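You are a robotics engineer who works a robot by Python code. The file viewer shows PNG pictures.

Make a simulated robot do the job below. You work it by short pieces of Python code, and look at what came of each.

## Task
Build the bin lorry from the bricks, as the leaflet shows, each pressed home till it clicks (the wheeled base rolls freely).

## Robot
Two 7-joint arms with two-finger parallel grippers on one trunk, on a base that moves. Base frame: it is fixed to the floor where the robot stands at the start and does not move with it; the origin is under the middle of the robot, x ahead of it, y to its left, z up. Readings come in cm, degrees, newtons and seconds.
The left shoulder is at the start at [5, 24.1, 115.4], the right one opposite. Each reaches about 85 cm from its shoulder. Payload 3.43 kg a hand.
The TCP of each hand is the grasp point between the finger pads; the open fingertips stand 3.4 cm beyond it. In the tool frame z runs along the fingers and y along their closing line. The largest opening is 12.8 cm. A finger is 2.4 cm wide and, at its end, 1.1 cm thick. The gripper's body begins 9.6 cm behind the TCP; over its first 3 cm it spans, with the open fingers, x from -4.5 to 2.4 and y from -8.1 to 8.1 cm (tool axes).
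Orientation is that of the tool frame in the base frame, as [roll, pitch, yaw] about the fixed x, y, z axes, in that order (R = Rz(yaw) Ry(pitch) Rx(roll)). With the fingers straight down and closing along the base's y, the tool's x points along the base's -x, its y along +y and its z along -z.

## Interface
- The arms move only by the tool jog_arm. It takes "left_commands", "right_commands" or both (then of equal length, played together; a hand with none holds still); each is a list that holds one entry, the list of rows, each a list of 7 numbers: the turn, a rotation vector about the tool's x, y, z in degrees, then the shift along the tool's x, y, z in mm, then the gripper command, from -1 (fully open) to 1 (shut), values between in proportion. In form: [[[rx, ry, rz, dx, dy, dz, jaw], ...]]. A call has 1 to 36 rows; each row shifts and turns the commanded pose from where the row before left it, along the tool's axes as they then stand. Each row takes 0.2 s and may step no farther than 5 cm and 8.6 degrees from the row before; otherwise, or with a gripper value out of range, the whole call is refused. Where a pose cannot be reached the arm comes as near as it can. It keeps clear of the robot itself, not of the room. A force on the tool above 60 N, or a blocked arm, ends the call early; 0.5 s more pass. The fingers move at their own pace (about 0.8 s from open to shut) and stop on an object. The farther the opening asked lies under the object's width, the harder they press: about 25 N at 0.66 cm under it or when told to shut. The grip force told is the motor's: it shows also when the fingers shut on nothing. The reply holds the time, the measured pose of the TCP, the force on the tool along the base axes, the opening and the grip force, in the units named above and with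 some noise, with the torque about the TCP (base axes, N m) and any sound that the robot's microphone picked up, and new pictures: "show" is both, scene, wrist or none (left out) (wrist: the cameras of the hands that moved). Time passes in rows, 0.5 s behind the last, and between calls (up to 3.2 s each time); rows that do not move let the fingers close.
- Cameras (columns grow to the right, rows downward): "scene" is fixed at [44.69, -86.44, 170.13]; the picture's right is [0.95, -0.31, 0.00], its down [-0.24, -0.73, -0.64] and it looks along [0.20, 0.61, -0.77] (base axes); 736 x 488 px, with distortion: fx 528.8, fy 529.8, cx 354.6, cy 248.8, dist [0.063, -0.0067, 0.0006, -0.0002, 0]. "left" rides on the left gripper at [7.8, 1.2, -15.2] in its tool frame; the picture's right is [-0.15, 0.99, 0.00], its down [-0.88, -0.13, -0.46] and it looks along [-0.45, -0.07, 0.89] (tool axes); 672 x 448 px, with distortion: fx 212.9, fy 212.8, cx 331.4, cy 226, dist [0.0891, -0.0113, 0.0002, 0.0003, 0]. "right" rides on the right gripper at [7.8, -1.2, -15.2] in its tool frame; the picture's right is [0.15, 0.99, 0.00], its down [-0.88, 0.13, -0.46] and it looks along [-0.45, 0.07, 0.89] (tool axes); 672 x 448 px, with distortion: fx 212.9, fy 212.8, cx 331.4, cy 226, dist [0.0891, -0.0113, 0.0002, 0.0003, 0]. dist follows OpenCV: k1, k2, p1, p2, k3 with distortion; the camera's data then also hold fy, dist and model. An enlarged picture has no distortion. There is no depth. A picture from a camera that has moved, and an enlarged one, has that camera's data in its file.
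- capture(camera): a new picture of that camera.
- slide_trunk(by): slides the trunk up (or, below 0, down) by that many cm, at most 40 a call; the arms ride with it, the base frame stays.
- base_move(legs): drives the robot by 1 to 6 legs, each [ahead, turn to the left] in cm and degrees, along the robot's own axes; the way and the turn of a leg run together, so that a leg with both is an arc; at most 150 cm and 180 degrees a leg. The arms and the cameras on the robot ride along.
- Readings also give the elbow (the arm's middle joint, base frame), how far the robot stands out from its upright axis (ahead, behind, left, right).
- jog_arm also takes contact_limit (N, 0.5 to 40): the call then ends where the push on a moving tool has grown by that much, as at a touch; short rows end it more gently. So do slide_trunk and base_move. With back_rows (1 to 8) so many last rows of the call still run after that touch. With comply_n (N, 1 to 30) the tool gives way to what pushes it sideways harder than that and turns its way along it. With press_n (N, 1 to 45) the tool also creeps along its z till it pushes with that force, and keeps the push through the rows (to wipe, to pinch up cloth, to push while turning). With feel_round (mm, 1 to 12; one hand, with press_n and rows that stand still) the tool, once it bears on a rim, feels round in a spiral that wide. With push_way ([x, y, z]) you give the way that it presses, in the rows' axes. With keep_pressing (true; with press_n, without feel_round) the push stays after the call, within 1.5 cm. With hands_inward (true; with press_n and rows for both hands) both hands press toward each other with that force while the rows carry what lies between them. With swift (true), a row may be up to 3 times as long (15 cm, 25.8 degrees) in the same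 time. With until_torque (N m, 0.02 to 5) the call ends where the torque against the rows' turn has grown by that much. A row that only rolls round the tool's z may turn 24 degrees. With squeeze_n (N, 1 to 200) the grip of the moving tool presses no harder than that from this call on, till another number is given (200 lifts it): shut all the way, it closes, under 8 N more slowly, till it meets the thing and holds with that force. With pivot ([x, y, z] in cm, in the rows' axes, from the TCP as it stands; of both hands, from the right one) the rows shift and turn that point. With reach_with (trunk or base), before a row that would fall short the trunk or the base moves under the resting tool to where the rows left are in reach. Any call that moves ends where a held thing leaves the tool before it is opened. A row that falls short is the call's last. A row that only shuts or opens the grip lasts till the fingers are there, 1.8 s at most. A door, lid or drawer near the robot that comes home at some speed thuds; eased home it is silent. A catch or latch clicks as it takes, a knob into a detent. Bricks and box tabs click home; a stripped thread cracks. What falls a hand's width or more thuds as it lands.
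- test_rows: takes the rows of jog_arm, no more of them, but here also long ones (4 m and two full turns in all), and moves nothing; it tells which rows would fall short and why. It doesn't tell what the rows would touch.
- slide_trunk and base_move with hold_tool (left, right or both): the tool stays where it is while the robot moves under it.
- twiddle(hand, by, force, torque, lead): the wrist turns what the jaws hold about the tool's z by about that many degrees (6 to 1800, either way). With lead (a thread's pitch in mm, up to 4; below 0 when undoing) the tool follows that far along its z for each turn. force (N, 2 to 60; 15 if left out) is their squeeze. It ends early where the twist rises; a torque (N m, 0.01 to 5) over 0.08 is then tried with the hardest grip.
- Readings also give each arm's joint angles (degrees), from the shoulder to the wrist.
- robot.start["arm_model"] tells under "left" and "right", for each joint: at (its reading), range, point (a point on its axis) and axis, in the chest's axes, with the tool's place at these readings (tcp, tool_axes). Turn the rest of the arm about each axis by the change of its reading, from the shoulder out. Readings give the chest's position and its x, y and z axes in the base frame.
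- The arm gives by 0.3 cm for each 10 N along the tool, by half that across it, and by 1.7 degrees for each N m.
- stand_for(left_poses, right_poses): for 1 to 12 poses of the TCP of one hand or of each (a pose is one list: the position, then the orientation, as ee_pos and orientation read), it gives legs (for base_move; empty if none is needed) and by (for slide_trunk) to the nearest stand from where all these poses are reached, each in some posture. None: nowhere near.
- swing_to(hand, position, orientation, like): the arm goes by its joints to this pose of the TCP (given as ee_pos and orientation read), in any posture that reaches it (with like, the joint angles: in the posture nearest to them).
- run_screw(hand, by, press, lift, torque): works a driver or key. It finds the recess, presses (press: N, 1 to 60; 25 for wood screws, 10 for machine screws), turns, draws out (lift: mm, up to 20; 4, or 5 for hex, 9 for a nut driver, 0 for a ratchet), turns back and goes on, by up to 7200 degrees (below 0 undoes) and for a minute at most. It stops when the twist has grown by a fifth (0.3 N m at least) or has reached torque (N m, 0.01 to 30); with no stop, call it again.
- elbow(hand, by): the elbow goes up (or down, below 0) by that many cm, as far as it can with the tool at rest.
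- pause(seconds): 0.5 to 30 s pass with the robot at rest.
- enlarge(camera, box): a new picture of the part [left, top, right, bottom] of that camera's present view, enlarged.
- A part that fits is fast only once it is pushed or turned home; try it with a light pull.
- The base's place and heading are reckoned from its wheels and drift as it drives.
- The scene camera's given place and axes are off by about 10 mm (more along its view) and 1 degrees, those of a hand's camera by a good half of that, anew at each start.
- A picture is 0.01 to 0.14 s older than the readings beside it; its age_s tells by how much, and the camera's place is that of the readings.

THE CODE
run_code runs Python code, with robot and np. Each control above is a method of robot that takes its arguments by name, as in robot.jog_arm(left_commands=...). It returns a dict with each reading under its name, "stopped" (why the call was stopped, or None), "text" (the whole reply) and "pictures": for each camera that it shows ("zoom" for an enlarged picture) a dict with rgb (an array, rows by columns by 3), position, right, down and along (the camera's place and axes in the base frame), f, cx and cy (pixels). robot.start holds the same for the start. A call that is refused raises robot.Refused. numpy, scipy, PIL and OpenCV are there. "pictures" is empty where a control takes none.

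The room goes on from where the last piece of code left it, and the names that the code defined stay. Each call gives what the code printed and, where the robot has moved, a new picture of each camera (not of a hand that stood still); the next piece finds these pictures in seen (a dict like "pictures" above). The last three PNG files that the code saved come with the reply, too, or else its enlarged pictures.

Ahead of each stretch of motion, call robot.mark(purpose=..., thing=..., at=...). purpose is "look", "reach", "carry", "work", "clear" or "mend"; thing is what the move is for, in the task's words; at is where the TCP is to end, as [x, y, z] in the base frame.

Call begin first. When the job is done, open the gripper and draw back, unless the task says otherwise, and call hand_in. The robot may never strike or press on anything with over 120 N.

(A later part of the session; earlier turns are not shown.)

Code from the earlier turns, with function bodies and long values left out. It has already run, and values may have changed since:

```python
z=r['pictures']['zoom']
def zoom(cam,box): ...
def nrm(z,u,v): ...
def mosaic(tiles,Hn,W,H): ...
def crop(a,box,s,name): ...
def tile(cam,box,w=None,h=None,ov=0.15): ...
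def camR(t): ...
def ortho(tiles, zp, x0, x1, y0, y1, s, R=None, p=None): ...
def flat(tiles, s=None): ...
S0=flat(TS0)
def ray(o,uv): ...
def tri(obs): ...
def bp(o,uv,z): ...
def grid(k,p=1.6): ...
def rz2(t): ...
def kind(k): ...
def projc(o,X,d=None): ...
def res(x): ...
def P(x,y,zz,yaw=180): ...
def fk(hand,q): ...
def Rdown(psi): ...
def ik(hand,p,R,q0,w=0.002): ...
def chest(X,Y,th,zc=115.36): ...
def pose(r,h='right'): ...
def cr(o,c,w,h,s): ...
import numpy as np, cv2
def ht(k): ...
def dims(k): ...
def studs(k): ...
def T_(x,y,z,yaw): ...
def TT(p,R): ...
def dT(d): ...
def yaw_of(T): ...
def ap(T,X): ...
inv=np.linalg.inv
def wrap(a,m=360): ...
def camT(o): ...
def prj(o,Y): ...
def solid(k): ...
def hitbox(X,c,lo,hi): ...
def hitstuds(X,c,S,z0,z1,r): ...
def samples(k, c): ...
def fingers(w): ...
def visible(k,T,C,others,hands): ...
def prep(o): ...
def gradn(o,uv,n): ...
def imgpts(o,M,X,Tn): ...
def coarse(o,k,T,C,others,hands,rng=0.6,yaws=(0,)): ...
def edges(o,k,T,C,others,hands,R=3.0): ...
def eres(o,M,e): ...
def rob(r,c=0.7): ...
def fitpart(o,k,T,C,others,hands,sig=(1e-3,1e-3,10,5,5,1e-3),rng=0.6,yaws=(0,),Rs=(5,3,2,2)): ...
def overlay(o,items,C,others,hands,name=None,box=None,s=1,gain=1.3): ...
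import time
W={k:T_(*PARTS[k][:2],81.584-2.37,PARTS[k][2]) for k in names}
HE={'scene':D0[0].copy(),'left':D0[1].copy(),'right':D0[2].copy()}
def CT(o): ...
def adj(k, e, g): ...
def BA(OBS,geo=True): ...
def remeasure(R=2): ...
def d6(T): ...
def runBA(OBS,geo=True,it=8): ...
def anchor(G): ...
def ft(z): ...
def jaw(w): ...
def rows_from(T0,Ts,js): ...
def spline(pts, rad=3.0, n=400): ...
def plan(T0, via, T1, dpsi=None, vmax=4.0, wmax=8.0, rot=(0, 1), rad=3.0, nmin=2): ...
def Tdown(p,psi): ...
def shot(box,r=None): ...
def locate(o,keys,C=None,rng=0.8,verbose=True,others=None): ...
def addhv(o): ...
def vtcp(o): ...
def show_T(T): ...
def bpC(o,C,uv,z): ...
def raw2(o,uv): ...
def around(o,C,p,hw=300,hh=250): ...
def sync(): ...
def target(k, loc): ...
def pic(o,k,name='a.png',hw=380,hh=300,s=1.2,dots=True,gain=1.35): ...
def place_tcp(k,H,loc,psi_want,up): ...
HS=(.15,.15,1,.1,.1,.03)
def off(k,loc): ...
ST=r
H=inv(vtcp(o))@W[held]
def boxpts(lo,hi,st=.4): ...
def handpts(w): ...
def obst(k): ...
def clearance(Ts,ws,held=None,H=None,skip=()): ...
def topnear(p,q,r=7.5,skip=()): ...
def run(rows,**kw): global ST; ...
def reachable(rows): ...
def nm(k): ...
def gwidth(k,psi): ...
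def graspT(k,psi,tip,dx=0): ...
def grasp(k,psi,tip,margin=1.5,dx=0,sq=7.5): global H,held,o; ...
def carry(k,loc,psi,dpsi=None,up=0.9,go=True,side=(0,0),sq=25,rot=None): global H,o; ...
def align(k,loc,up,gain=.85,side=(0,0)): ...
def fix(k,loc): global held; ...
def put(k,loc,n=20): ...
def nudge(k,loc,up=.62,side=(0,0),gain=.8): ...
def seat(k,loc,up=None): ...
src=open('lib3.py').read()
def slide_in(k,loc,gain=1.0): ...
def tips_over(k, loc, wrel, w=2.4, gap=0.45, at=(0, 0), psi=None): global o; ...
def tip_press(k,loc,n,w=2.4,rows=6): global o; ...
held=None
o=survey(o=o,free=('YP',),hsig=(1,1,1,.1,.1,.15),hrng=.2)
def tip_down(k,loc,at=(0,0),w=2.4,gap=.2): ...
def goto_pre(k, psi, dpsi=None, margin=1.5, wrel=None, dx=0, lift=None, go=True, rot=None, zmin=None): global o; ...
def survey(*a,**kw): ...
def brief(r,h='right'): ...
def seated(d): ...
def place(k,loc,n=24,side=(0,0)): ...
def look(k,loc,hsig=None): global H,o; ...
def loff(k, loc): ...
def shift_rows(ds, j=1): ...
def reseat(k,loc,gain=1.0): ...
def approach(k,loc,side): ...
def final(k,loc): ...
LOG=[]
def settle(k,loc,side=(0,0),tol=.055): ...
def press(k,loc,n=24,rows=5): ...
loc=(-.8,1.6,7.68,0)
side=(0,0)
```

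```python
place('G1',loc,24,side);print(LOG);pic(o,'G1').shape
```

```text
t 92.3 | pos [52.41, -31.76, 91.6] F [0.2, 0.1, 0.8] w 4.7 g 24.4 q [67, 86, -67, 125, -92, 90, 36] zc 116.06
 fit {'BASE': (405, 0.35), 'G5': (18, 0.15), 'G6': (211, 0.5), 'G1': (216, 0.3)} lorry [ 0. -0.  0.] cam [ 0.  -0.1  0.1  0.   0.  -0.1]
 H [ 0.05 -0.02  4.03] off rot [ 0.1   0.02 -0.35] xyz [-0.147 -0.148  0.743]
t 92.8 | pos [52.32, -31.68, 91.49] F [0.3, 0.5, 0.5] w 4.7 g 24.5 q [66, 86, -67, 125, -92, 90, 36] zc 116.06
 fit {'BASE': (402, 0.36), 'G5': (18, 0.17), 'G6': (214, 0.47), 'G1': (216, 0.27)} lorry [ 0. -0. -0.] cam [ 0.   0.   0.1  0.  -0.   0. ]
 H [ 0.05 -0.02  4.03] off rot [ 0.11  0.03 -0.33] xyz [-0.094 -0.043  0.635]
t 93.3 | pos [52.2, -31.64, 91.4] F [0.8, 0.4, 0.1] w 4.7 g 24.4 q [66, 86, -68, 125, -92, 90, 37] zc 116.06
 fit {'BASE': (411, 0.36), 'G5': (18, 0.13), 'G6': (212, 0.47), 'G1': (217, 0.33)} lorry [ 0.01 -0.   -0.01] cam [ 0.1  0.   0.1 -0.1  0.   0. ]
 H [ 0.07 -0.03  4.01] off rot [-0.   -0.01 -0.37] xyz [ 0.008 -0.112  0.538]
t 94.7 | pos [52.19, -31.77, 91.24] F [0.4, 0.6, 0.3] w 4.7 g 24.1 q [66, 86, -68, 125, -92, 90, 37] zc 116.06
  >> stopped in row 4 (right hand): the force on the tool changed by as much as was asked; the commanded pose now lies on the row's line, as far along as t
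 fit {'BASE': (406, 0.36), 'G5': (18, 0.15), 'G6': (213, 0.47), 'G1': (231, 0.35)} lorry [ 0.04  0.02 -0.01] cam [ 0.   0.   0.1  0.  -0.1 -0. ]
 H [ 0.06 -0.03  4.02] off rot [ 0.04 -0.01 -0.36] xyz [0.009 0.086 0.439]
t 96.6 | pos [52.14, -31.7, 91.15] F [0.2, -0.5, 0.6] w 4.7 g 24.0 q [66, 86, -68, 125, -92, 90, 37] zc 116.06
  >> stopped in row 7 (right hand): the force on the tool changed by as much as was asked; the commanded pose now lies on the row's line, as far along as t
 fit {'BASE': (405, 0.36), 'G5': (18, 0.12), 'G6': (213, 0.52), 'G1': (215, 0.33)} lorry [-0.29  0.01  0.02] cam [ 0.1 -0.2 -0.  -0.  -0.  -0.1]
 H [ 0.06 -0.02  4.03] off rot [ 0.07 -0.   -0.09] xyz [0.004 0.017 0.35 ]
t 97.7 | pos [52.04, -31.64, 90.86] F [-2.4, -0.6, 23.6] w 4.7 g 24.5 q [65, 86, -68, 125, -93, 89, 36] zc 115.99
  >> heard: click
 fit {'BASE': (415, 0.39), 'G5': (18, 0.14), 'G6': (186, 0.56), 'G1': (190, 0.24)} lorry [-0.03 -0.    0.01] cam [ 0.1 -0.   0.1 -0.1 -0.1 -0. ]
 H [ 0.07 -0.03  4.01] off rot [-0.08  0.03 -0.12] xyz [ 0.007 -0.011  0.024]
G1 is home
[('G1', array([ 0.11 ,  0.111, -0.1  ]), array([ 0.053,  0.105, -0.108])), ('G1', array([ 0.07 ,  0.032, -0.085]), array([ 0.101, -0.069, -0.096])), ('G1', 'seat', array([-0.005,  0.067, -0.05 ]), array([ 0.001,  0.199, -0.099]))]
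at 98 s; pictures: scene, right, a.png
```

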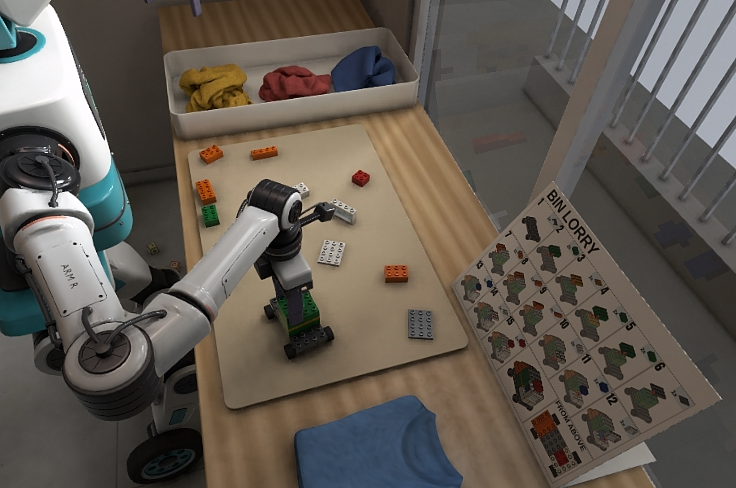

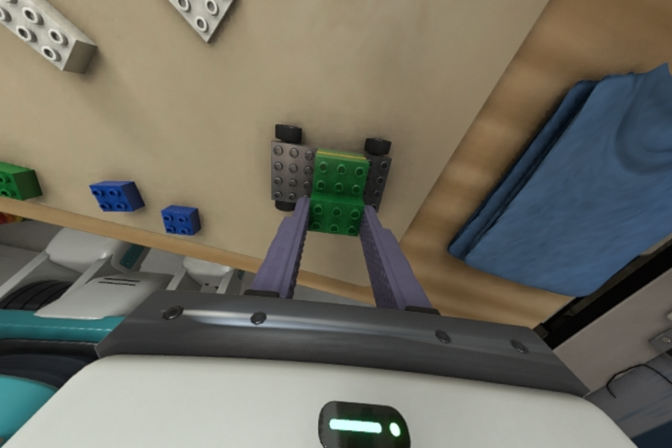

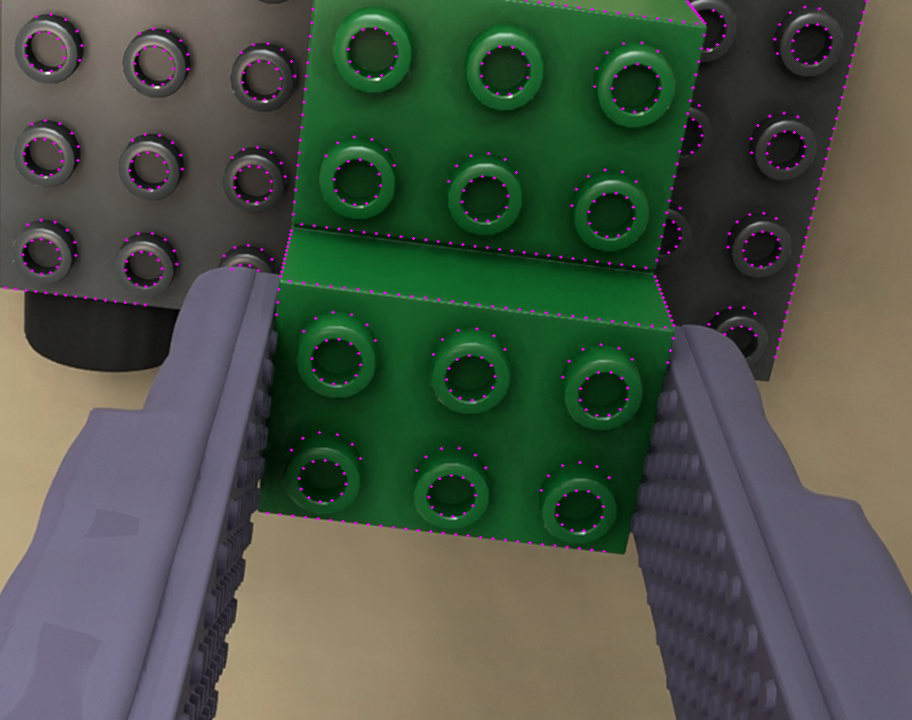

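```python
def settle(k,loc,side=(0,0),tol=.17):
    robot.mark(purpose='carry',thing=nm(k),at=(target(k,loc)@inv(H))[:3,3].round(1).tolist())
    T0=vtcp(o);Tt=target(k,loc);d=d6(inv(Tt)@W[k]);e=loff(k,loc)
    Tm=Tt@dT(np.r_[np.clip(d[:3]*.4,-.2,.2),0,0,0]);sd_=np.array(side)*.15;Tm[:3,3]=ap(W['BASE'],np.array(loc[:3])+np.r_[sd_+np.clip((e[:2]-side)*.3,-.08,.08),.66])
    Ts=plan(T0,[],Tm@inv(H),nmin=2);run(rows_from(T0,Ts,[1]*len(Ts)));look(k,loc);LOG.append((k,'n',(ap(inv(W['BASE']),Tm[:3,3])-loc[:3]).round(3),loff(k,loc).round(3)))
    e=loff(k,loc)
    if np.hypot(*e[:2])>tol:
        st=np.r_[-e[:2]*.8,-np.clip(e[2]-.55,0,.1)];run(shift_rows([st]));look(k,loc);LOG.append((k,st.round(3),(loff(k,loc)-e).round(3)))
    e=loff(k,loc);st=np.r_[-e[:2]*.7,-max(e[2]-.5,.05)]
    robot.mark(purpose='work',thing=nm(k),at=(target(k,loc)@inv(H))[:3,3].round(1).tolist())
    run(shift_rows([st]+[[0,0,-.15]]*4),contact_limit=3);d=look(k,loc);LOG.append((k,'seat',st.round(3),(loff(k,loc)-e).round(3)))
    if not seated(d) and np.hypot(d[3],d[4])<.3: d=reseat(k,loc)
    return seated(d)
goto_pre('G2',1.5,wrel=6.0,margin=1.25)
grasp('G2',1.5,.55,margin=1.25)
loc=(-.8,-1.6,7.68,0);side=(0,-.45)
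carry('G2',loc,11.6,up=1.2,side=side);pic(o,'G2').shape
```

```text
clear (0.78, 'G1') [(0.78, 'G1'), (2.86, 'G1'), (2.75, 'G1')]
t 101.5 | pos [41.44, 3.13, 85.98] F [0.4, 0.6, -1.0] w 6.06 g 0.1 q [73, 17, -89, 123, -106, 96, 112] zc 116.05
 fit {'G2': (253, 0.33)} lorry [0. 0. 0.] cam [-0.1 -0.   0.2 -0.1  0.2 -0. ]
part ([41.72, 3.11, 79.12], [0.0, 0.0, 91.46])
clear [(1.0, 'G2'), (0.55, 'G2'), (0.52, 'O4')]
t 103.8 | pos [41.75, 3.02, 82.87] F [-0.2, 1.1, -0.8] w 4.73 g 7.8 q [71, 17, -91, 122, -109, 94, 110] zc 115.28
 fit {'G2': (215, 0.61)} lorry [0. 0. 0.] cam [-0.  -0.1  0.1 -0.1  0.1 -0. ]
H ([0.08, -0.02, 3.93], [179.86, 0.01, -90.34]) tip 0.53
clear [(1.41, 'O4'), (4.2, 'O4'), (4.57, 'B1'), (4.94, 'B1'), (6.09, 'B1'), (7.27, 'B1'), (8.98, 'B1'), (9.71, 'G1'), (6.55, 'G1'), (3.73, 'G1'), (1.91, 'G1'), (1.84, 'G1'), (0.56, 'G1'), (0.45, 'G1')]
t 107.0 | pos [55.86, -30.95, 92.05] F [0.9, 0.7, -0.2] w 4.69 g 23.9 q [73, 79, -72, 117, -92, 93, 35] zc 115.7
 fit {'BASE': (252, 0.26), 'G5': (22, 0.19), 'G6': (23, 0.29), 'G1': (138, 0.26), 'G2': (218, 0.67)} lorry [ 0.04  0.57 -0.03] cam [ 0.1  0.   0.  -0.   0.  -0. ]
 H [ 0.08 -0.02  3.93] off rot [-0.04  0.14  0.35] xyz [-0.498 -0.594  1.294]
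at 107 s; pictures: scene, right, a.png
```

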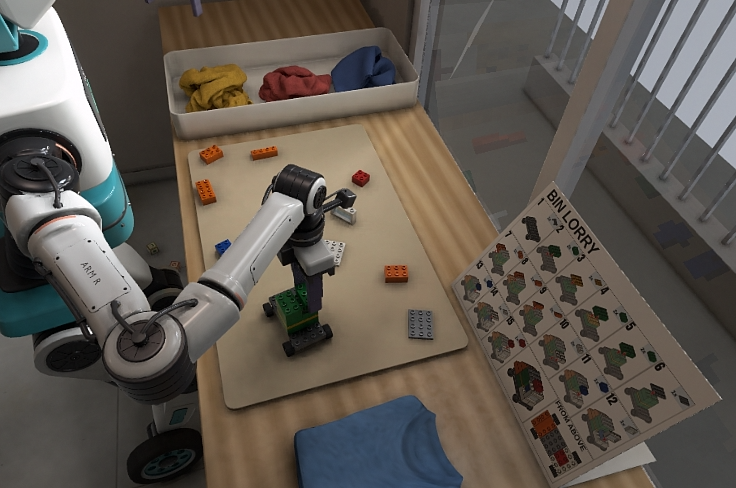

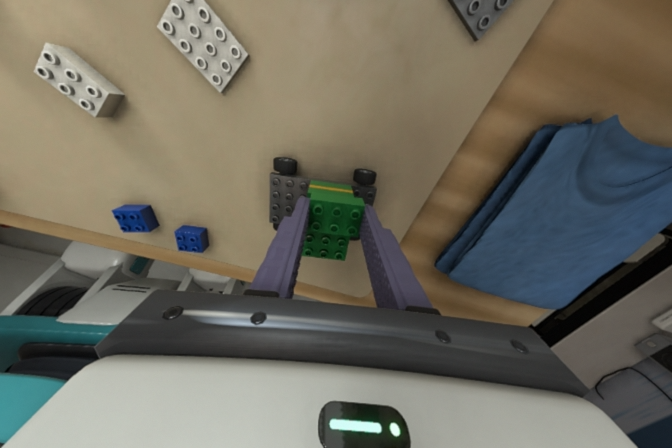

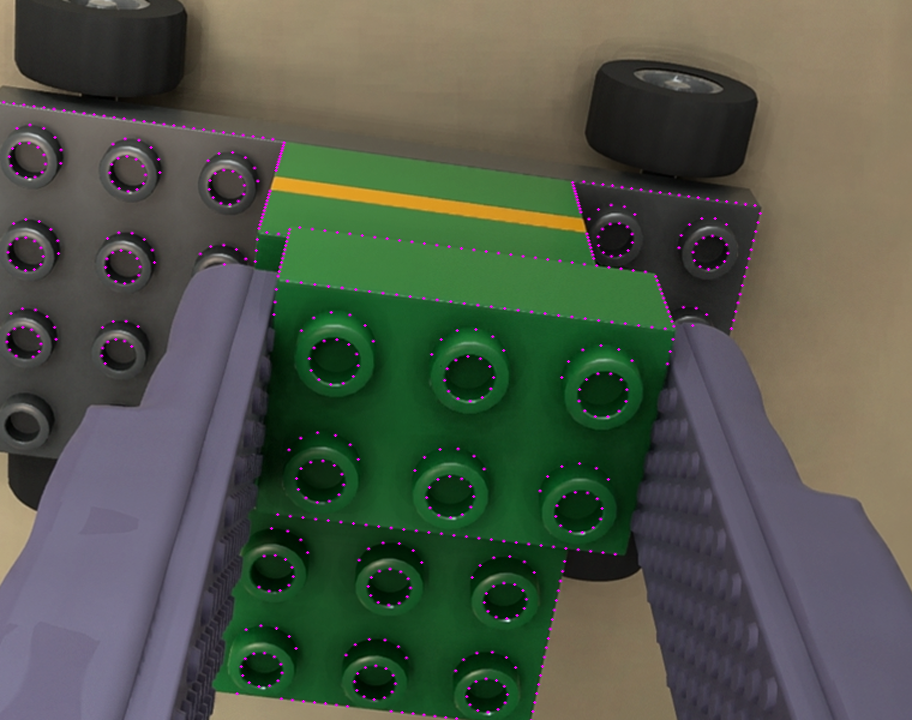

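```python
s2=open('lib2.py').read()
s2=s2.replace("for dy in ((0,) if lrng<.6 else (-4,-2,0,2,4)):\n            U=[];N=[];Lq=L0_@T_(0,0,0,dy)","for du in dus:\n            U=[];N=[];Lq=L0_@T_(du,0,0,0);Wq={k:(Lq@inv(L0_)@W[k] if (k in lor or (k in free and W[k][2,3]>ZM+2.5)) else W[k]) for k in W}")
s2=s2.replace("X,Tn,ty=visible(k,W[k],C0,W,hands)\n                if len(X):","X,Tn,ty=visible(k,Wq[k],C0,Wq,hands)\n                if len(X):")
s2=s2.replace("if not U or sum(len(u) for u in U)<40: uselor=False;break","if not U or sum(len(u) for u in U)<100: continue")
s2=s2.replace("        if uselor:\n            L0_=best[1]","        uselor=best is not None\n        if uselor:\n            L0_=best[1]")
s2=s2.replace("hrng=0.3):","hrng=0.3,dus=(0,)):").replace("lrng=0.59,","lrng=0.5,").replace("def survey(","def _survey(")
open('lib2.py','w').write(s2);exec(s2)
WIDE=(0,-.8,.8,-1.6,1.6)
def look(k,loc,hsig=None,dus=(0,)):
    global o,H
    o=survey(held=k,H=H,hsig=hsig or HS,dus=dus);addhv(o);H=inv(vtcp(o))@W[k];print(' H',H[:3,3].round(2),end=' ');return off(k,loc)
a=src.index('def carry(');b=src.index('def look(')
exec(src[a:b].replace("look(k,loc)","look(k,loc,dus=WIDE)").replace("print('clear',cl)","print('clear',min(cl),cl[-3:])"))
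t=time.time();look('G2',loc,dus=WIDE);print(time.time()-t)
place('G2',loc,24,side);print(LOG[-3:]);pic(o,'G2').shape
```

```text
fit {'BASE': (251, 0.26), 'G5': (22, 0.19), 'G6': (23, 0.29), 'G1': (138, 0.27), 'G2': (219, 0.64)} lorry [ 0.01  0.   -0.  ] cam [ 0.  0.  0. -0.  0. -0.]
 H [ 0.08 -0.02  3.92] off rot [-0.01  0.16  0.36] xyz [-0.499 -0.596  1.297]
29.676990509033203
t 107.7 | pos [55.34, -30.53, 91.45] F [1.0, 1.2, -0.6] w 4.69 g 24.1 q [72, 79, -72, 119, -93, 92, 37] zc 115.7
 fit {'BASE': (250, 0.27), 'G5': (22, 0.21), 'G6': (23, 0.22), 'G1': (156, 0.24), 'G2': (235, 0.7)} lorry [-0.    0.    0.01] cam [ 0.  -0.1 -0.   0.1 -0.1 -0.1]
 H [ 0.08 -0.02  3.92] off rot [-0.02  0.15 -0.29] xyz [ 0.06  -0.193  0.69 ]
t 108.2 | pos [55.3, -30.44, 91.36] F [-0.2, 0.1, 0.8] w 4.69 g 24.3 q [72, 80, -72, 119, -93, 92, 37] zc 115.7
 fit {'BASE': (238, 0.26), 'G5': (22, 0.17), 'G6': (26, 0.28), 'G1': (162, 0.2), 'G2': (215, 0.44)} lorry [ 0.02 -0.   -0.01] cam [-0.  -0.   0.2 -0.  -0.  -0. ]
 H [ 0.09 -0.02  3.91] off rot [ 0.13  0.11 -0.22] xyz [ 0.039 -0.068  0.586]
t 109.6 | pos [55.23, -30.64, 91.0] F [-0.6, -0.3, 0.4] w 4.69 g 23.7 q [72, 80, -72, 119, -93, 92, 37] zc 115.69
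  >> stopped in row 4 (right hand): the force on the tool changed by as much as was asked; the commanded pose now lies on the row's line, as far along as t
 fit {'BASE': (246, 0.3), 'G5': (22, 0.16), 'G6': (28, 0.27), 'G1': (153, 0.23), 'G2': (214, 0.33)} lorry [-0.13 -0.07  0.01] cam [ 0.1 -0.   0.3  0.  -0.1  0. ]
 H [ 0.09 -0.02  3.9 ] off rot [ 0.33  0.12 -0.05] xyz [-0.006  0.008  0.342]
t 110.7 | pos [55.18, -30.58, 90.64] F [-2.1, 0.0, 25.0] w 4.69 g 23.6 q [71, 80, -72, 119, -94, 91, 37] zc 115.71
  >> heard: click
 fit {'BASE': (237, 0.29), 'G5': (22, 0.17), 'G6': (22, 0.21), 'G1': (154, 0.24), 'G2': (195, 0.41)} lorry [-0.03  0.07  0.01] cam [ 0.1 -0.   0.1 -0.  -0.1 -0. ]
 H [ 0.1  -0.02  3.81] off rot [-0.1   0.25  0.02] xyz [-0.003 -0.     0.102]
G2 is home
[('G2', 'n', array([-0.083, -0.123,  0.658]), array([ 0.06 , -0.193,  0.69 ])), ('G2', array([-0.048,  0.154, -0.1  ]), array([-0.021,  0.125, -0.104])), ('G2', 'seat', array([-0.027,  0.048, -0.086]), array([-0.044,  0.076, -0.244]))]
at 111 s; pictures: scene, right, a.png
```

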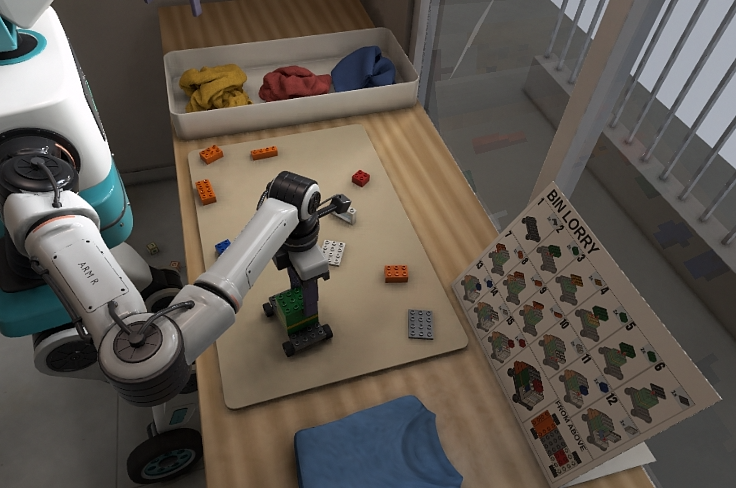

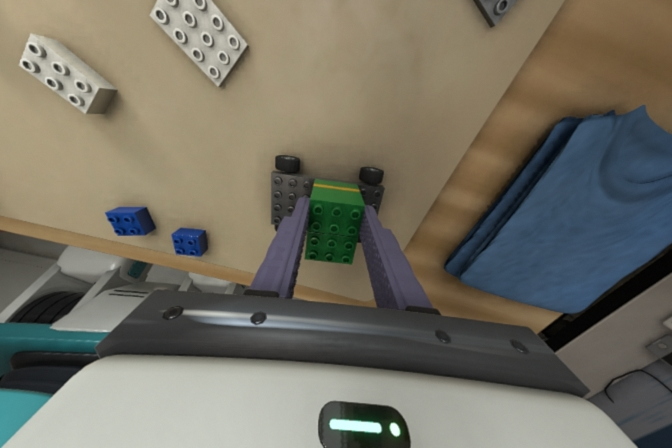

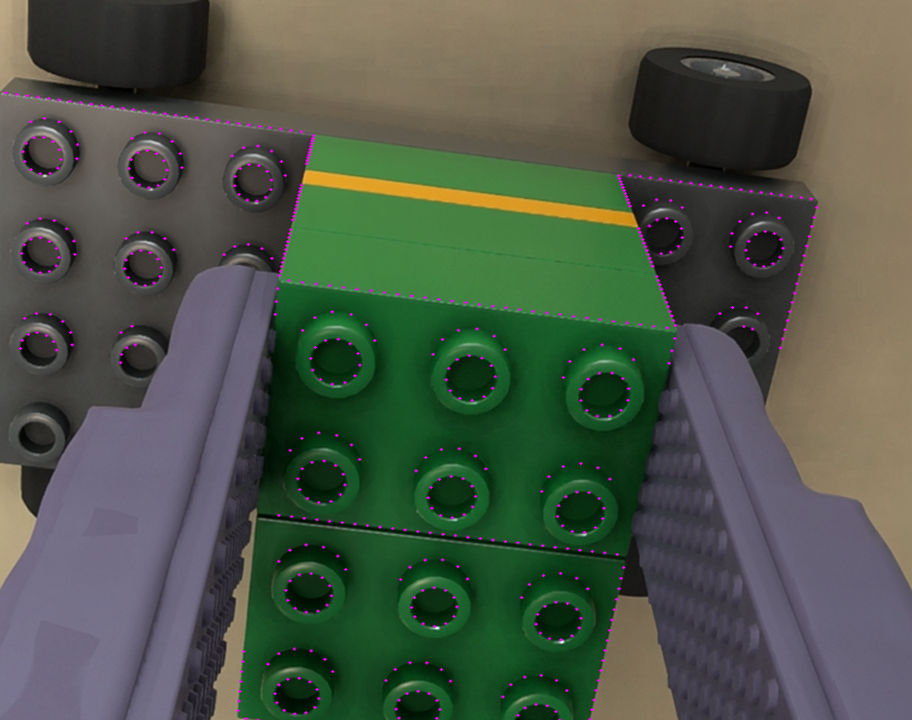

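```python
C_=S0['C'];bl=bpC(z,C_,(309,178),78.5);br=bpC(z,C_,(462,487),78.5)
ax=(br-bl)/np.linalg.norm(br-bl);d_=bpC(z,C_,(466,17),0)-C_[:3,3];tl=C_[:3,3]+d_*((bl-C_[:3,3])@ax)/(d_@ax);print(bl.round(1),br.round(1),tl.round(1))
xl=lambda zz_:bl[0]+(tl[0]-bl[0])*(zz_-bl[2])/(tl[2]-bl[2])
print('leaflet x at z 92:',xl(92))
assert xl(92)>87.5
goto_pre('GP',68.7,wrel=6.3)
grasp('GP',68.7,.2)
loc=(-.8,0,9.6,90);side=(0,0)
carry('GP',loc,11.6,up=1.2,side=side);pic(o,'GP').shape
```

```text
[ 87.1 -29.9  78.5] [ 85.7 -71.4  78.5] [102.  -30.4 104.7]
leaflet x at z 92: 94.79123323320528
clear (0.88, 'G2') [(0.88, 'G2'), (2.78, 'G2'), (2.79, 'G2')]
t 113.9 | pos [76.76, -37.4, 84.52] F [-0.7, -0.2, 1.2] w 6.28 g 0.1 q [75, 45, -73, 46, -102, 88, -61] zc 115.51
 fit {'GP': (377, 0.4)} lorry [-0.  0. -0.] cam [ 0.1 -0.   0.   0.  -0.1 -0.2]
part ([76.78, -37.29, 79.12], [-0.0, -0.0, 68.75])
clear [(0.98, 'GP'), (0.7, 'GP'), (0.69, 'GP')]
t 116.6 | pos [76.71, -37.25, 82.66] F [-0.8, 0.8, 0.4] w 4.76 g 5.5 q [72, 46, -73, 47, -102, 85, -60] zc 115.51
 fit {'GP': (346, 0.38)} lorry [-0.  0. -0.] cam [ 0. -0. -0.  0.  0. -0.]
H ([-0.07, -0.01, 3.6], [-179.84, -0.04, -0.35]) tip 0.2
clear (0.75, 'G2') [(2.47, 'G1'), (1.74, 'G1'), (0.75, 'G2')]
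t 119.2 | pos [53.88, -30.82, 93.54] F [0.1, 1.2, 0.1] w 4.72 g 24.8 q [72, 82, -68, 122, -90, 95, 38] zc 115.52
 fit {'BASE': (362, 0.29), 'G5': (20, 0.08), 'G6': (20, 0.43), 'G2': (55, 0.49), 'GP': (323, 0.46)} lorry [ 0.08  0.01 -0.04] cam [-0.1  0.   0.  -0.  -0.2 -0. ]
 H [-0.06 -0.02  3.6 ] off rot [-0.06  0.2  -0.05] xyz [0.09  0.042 1.176]
at 119 s; pictures: scene, right, a.png
```

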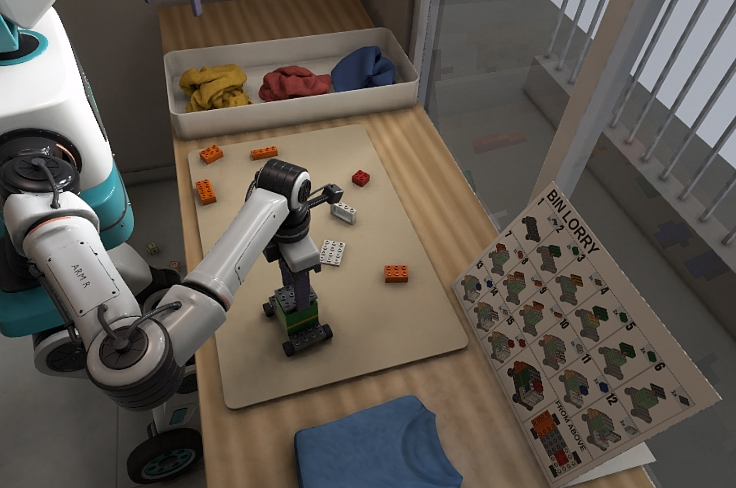

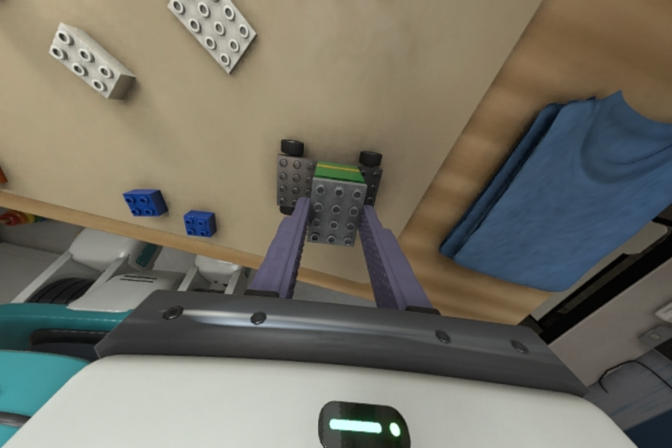

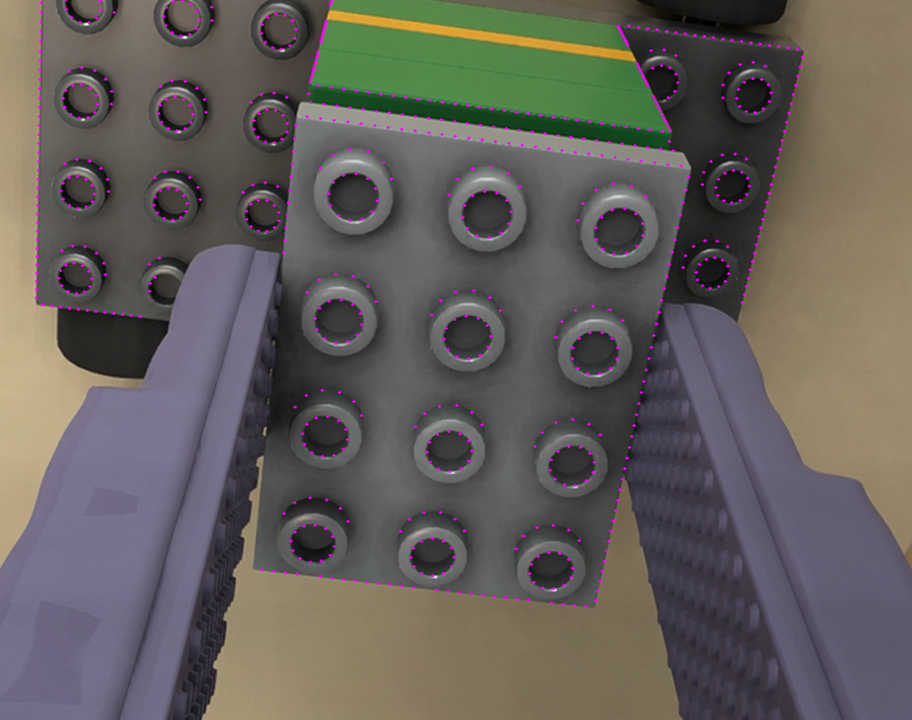

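```python
def tips_over(k,loc,wrel,w=2.4,gap=.4,at=(0,0)):
    # let go, rise and bring the fingertips over the part's studs
    global o,held
    T0=vtcp(o);relax=max(0,ST['right_force'][2]-1.5)*.42
    c=ap(W['BASE'],np.array([loc[0]+at[0],loc[1]+at[1],0]));zt=W['BASE'][2,3]+loc[2]+.36+ht(k)+.5+gap+3.4
    T1=T0.copy();T1[:3,3]=[c[0],c[1],zt];Tm=T0.copy();Tm[2,3]=zt-.1
    pre=[[0,0,0,0,0,-relax*.6,1],[0,0,0,0,0,-relax*.4,jaw(wrel)]] if relax>1 else []
    rows=pre+[[0,0,0,0,0,0,jaw(wrel)]]+rows_from(T0,[Tm,T1],[jaw(wrel),jaw(wrel)])+[[0,0,0,0,0,0,jaw(w)]]
    robot.mark(purpose='work',thing=nm(k),at=T1[:3,3].round(1).tolist());run(rows);held=None
    o=survey(free=(k,),hsig=(1,1,1,.1,.1,.1),hrng=.25);d=off(k,loc);print('tcp on lorry',show_T(inv(W['BASE'])@vtcp(o)));return d
if settle('GP',loc,side): tips_over('GP',loc,5.8)
pic(o,'GP').shape
```

```text
t 119.9 | pos [53.74, -30.93, 92.99] F [0.2, -0.3, -0.8] w 4.72 g 24.6 q [72, 82, -68, 122, -91, 94, 37] zc 115.52
 fit {'BASE': (367, 0.27), 'G5': (20, 0.09), 'G6': (20, 0.47), 'G2': (53, 0.55), 'GP': (316, 0.44)} lorry [-0.01 -0.    0.  ] cam [-0.2  0.1  0.  -0.  -0.1 -0. ]
 H [-0.06 -0.02  3.6 ] off rot [-0.08  0.33  0.  ] xyz [-0.001 -0.067  0.701]
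t 121.3 | pos [53.83, -30.83, 92.6] F [0.3, -0.8, 0.8] w 4.72 g 24.3 q [71, 82, -69, 122, -91, 94, 37] zc 115.52
  >> stopped in row 4 (right hand): the force on the tool changed by as much as was asked; the commanded pose now lies on the row's line, as far along as t
 fit {'BASE': (352, 0.32), 'G5': (20, 0.04), 'G6': (20, 0.1), 'G2': (30, 0.09), 'GP': (303, 0.45)} lorry [ 0.   -0.03  0.05] cam [ 0.2 -0.   0.1  0.  -0.1 -0.1]
 H [-0.06 -0.02  3.6 ] off rot [-0.08 -0.02 -0.07] xyz [-0.008 -0.     0.357]
t 123.3 | pos [53.79, -30.81, 94.13] F [0.4, 0.3, -0.6] w 2.4 g 0.2 q [72, 82, -67, 122, -90, 96, 38] zc 115.52
 fit {'BASE': (413, 0.28), 'G5': (20, 0.05), 'G6': (20, 0.14), 'G2': (28, 0.13), 'GP': (212, 0.42)} lorry [-0.  0. -0.] cam [ 0.1 -0.1  0.1  0.  -0.  -0.1]
off rot [-0.23 -0.33 -0.04] xyz [-0.     0.001  0.376]
tcp on lorry ([-0.84, -0.06, 14.93], [179.78, -0.21, -90.4])
at 123 s; pictures: scene, right, a.png
```

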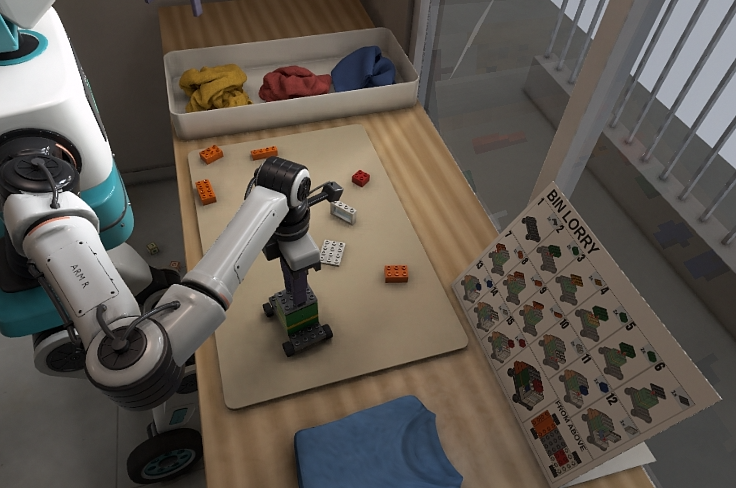

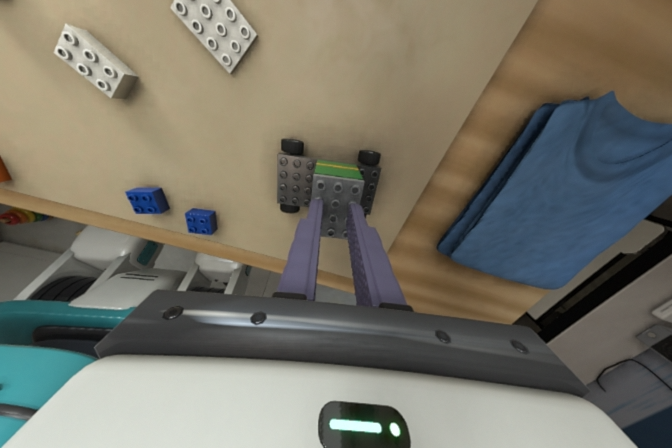

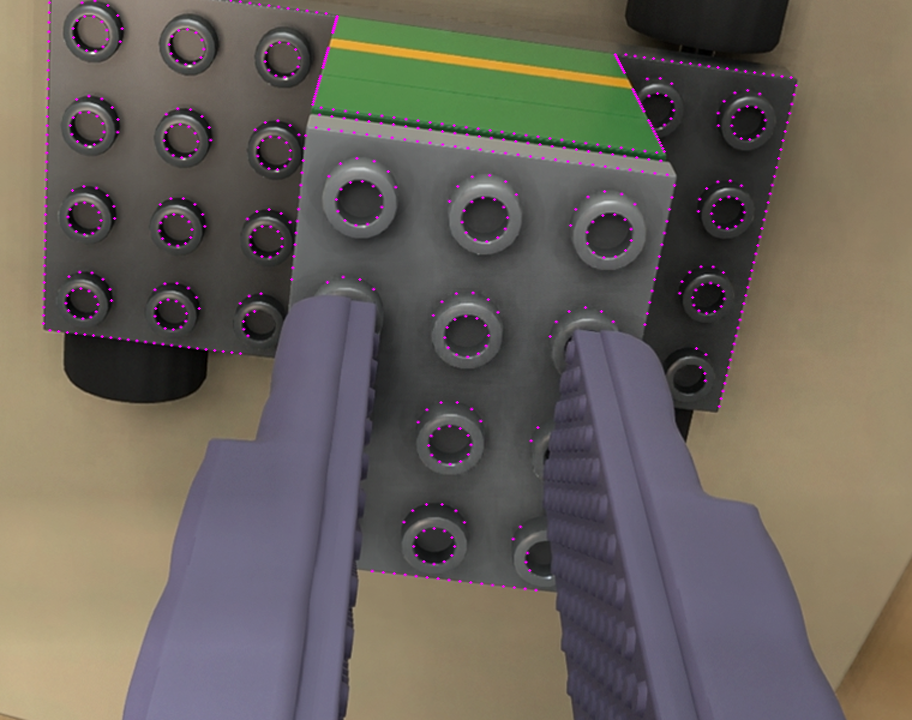

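```python
tip_press('GP',loc,45,rows=8);pic(o,'GP').shape
```

```text
t 125.1 | pos [53.78, -30.8, 93.31] F [-4.8, -1.2, 44.7] w 2.4 g 0.0 q [71, 82, -68, 122, -91, 94, 37] zc 115.52
  >> heard: click
 fit {'BASE': (404, 0.32), 'G5': (20, 0.06), 'G6': (20, 0.12), 'G2': (21, 0.08), 'GP': (183, 0.71)} lorry [ 0.    0.13 -0.  ] cam [ 0.1 -0.1  0.2  0.  -0.  -0.2]
off rot [-0.43 -0.47 -0.08] xyz [-0.004  0.003  0.014]
tcp on lorry ([-0.83, -0.07, 14.16], [179.76, -0.51, -90.44]) tip over stud top 0.09
GP is home
at 125 s; pictures: scene, right, a.png
```

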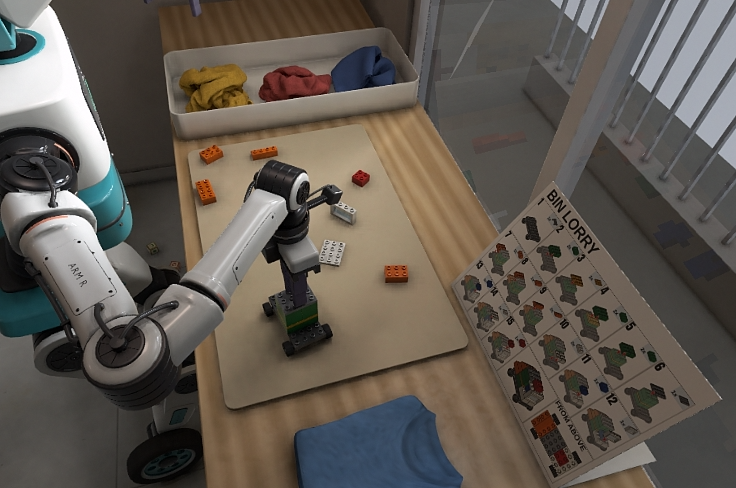

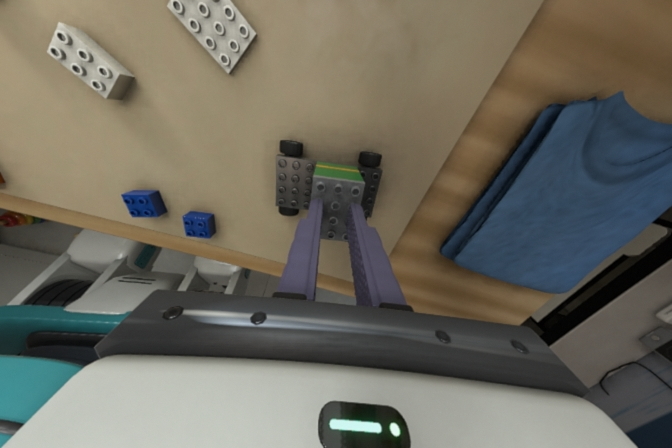

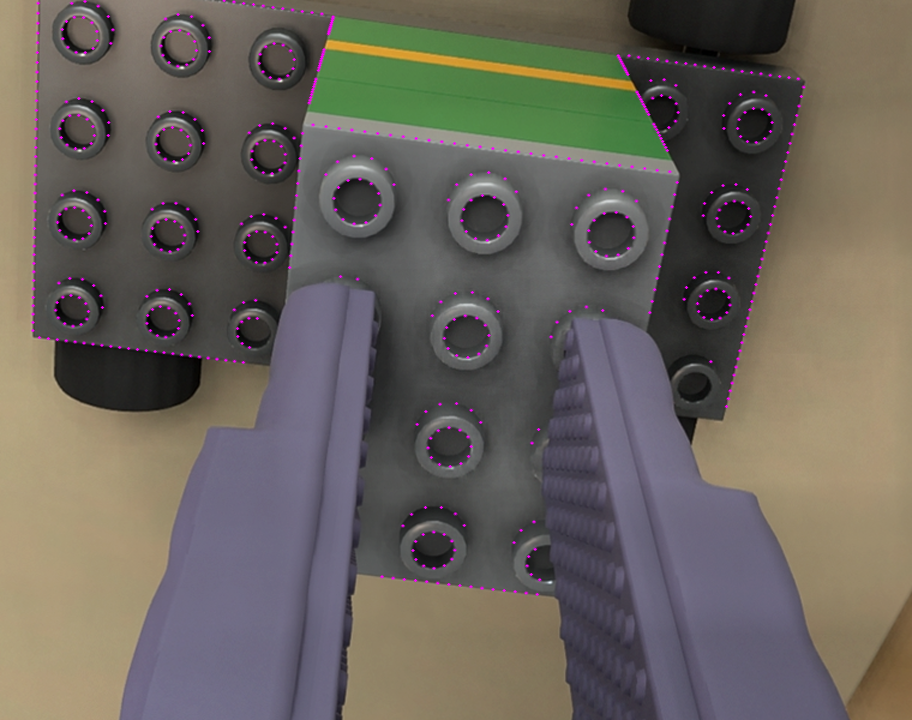

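```python
def scene_lorry(name=None,dus=(0,-.8,.8),free=()):
    # follow the lorry in the scene camera
    u,v=prj(dict(f=529.3,cx=354.6,cy=248.8),ap(inv(S0['C'])@W['BASE'],np.array([0,0,5.])))
    s=flat(tile('scene',[u-62,v-62,u+62,v+62]),3190);s['cam']='scene';s['hands']=[(vtcp(o),ST['right_gripper_width'])]
    HE['scene']=d6(inv(camT(s))@S0['C']);L0_=W['BASE'].copy()
    s=survey(o=s,dus=dus,free=free,hsig=(1,1,1,.1,.1,.15))
    if name: overlay(s,W,s['C'],W,s['hands'],name,s=1.2)
    return s
def carry2(k,loc,psi,vias,dpsi=None,up=1.2,side=(0,0),sq=25,rot=(.12,.8),go=True,lift=3.2):
    # vias: points of the part's underside in the lorry's axes
    T0=vtcp(o);T1=place_tcp(k,H,(loc[0]+side[0],loc[1]+side[1],loc[2],loc[3]),psi,up);dl=T1[:3,3]-(T1@H)[:3,3]
    via=[T0[:3,3]+[0,0,lift]]+[ap(W['BASE'],np.array(v,float))+dl for v in vias]
    Ts=plan(T0,via,T1,dpsi=dpsi,rot=rot,rad=3.5,vmax=3.8)
    cl=clearance(Ts,[ST['right_gripper_width']]*len(Ts),k,H);print('clear',cl)
    rows=rows_from(T0,Ts,[1]*len(Ts))
    if not reachable(rows) or not go: return rows
    assert min(cl)[0]>.3
    robot.mark(purpose='carry',thing=nm(k),at=T1[:3,3].round(1).tolist());run(rows,squeeze_n=sq);look(k,loc)
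goto_pre('O2',-16,dx=-.65)
s_=scene_lorry('b.png')
grasp('O2',-16,.85,dx=-.65)
loc=(-5.6,-1.6,3.2,0);side=(-.8,0)
rows=carry2('O2',loc,-78.4,[(-6.5,-11,6.5),(-7.6,-2.2,6.0)],side=side,go=False,rot=(.1,.85))
```

```text
clear (1.67, 'O2') [(1.96, 'GP'), (2.69, 'GP'), (3.97, 'GP')]
t 128.2 | pos [75.62, -24.7, 85.92] F [0.3, 0.1, 0.0] w 4.59 g 0.0 q [74, 40, -71, 63, -105, 92, 44] zc 115.95
 fit {'O2': (238, 0.41)} lorry [ 0.  0. -0.] cam [ 0.1 -0.1 -0.  -0.1 -0.   0. ]
part ([76.37, -24.7, 79.12], [0.0, -0.0, 164.12])
 fit {'BASE': (271, 0.27), 'G4': (31, 0.26), 'G5': (11, 0.29), 'G3': (32, 0.19), 'G6': (11, 0.23), 'G1': (31, 0.15), 'G2': (11, 0.29), 'GP': (344, 0.19)} lorry [ 0.03 -0.12 -0.01] cam [ 0.1  0.  -0.1 -0.   0.1 -0. ]
clear [(1.06, 'O2'), (0.68, 'O2'), (0.68, 'O2')]
t 130.7 | pos [75.75, -24.6, 83.52] F [-0.4, 0.0, -0.3] w 3.12 g 6.7 q [72, 39, -72, 60, -105, 89, 43] zc 115.95
 fit {'O2': (216, 0.52)} lorry [-0.  0. -0.] cam [ 0.1 -0.1  0.  -0.1 -0.  -0.1]
H ([0.69, -0.03, 4.34], [179.96, -0.42, 179.45]) tip 0.94
clear [(9.53, 'WP'), (9.48, 'WP'), (9.51, 'WP'), (9.81, 'GP'), (8.42, 'BASE'), (6.77, 'GP'), (4.98, 'GP'), (3.34, 'GP'), (2.37, 'GP'), (1.68, 'G6'), (1.38, 'G6'), (0.75, 'BASE')]
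at 131 s; pictures: scene, right, b.png
```

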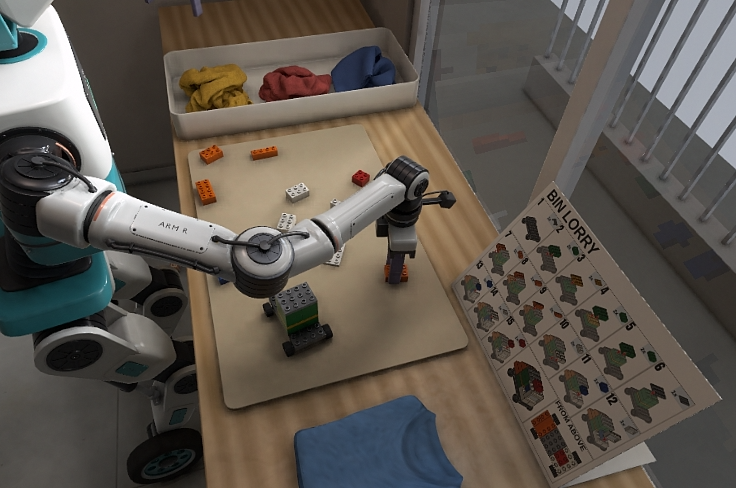

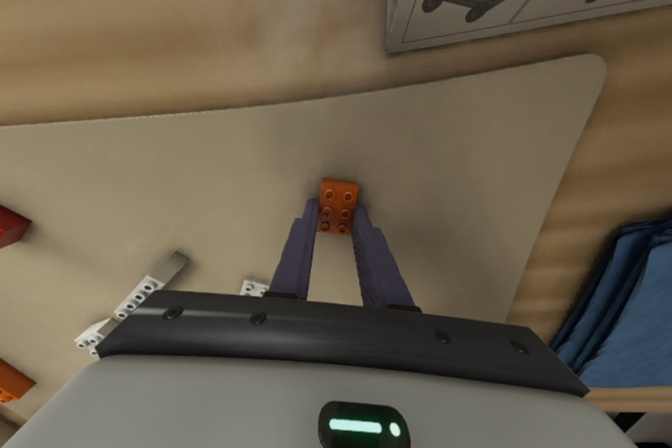

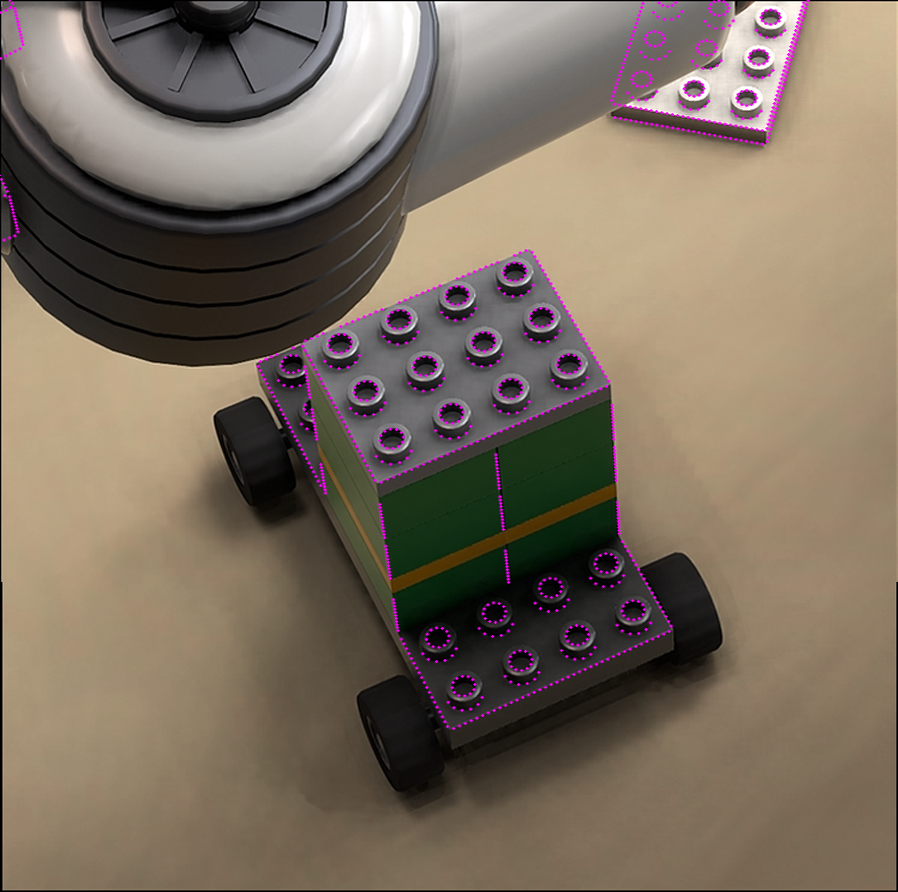

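```python
carry2('O2',loc,-78.4,[(-6.5,-11,6.5),(-7.6,-2.2,6.0)],side=side,rot=(.1,.85));pic(o,'O2').shape
```

```text
clear [(9.53, 'WP'), (9.48, 'WP'), (9.51, 'WP'), (9.81, 'GP'), (8.42, 'BASE'), (6.77, 'GP'), (4.98, 'GP'), (3.34, 'GP'), (2.37, 'GP'), (1.68, 'G6'), (1.38, 'G6'), (0.75, 'BASE')]
t 133.5 | pos [56.32, -35.43, 87.84] F [0.5, -0.3, 0.3] w 3.07 g 25.2 q [58, 84, -65, 113, -95, 85, 116] zc 115.95
 fit {'BASE': (35, 0.17), 'G6': (11, 0.45), 'G2': (11, 1.21), 'GP': (87, 0.19), 'O2': (199, 0.46)} lorry [ 0.01 -0.07  0.02] cam [-0.1 -0.1 -0.  -0.   0.1 -0.1]
 H [ 0.69 -0.03  4.33] off rot [-0.06  0.03  0.1 ] xyz [-0.942 -0.09   1.158]
at 134 s; pictures: scene, right, a.png
```

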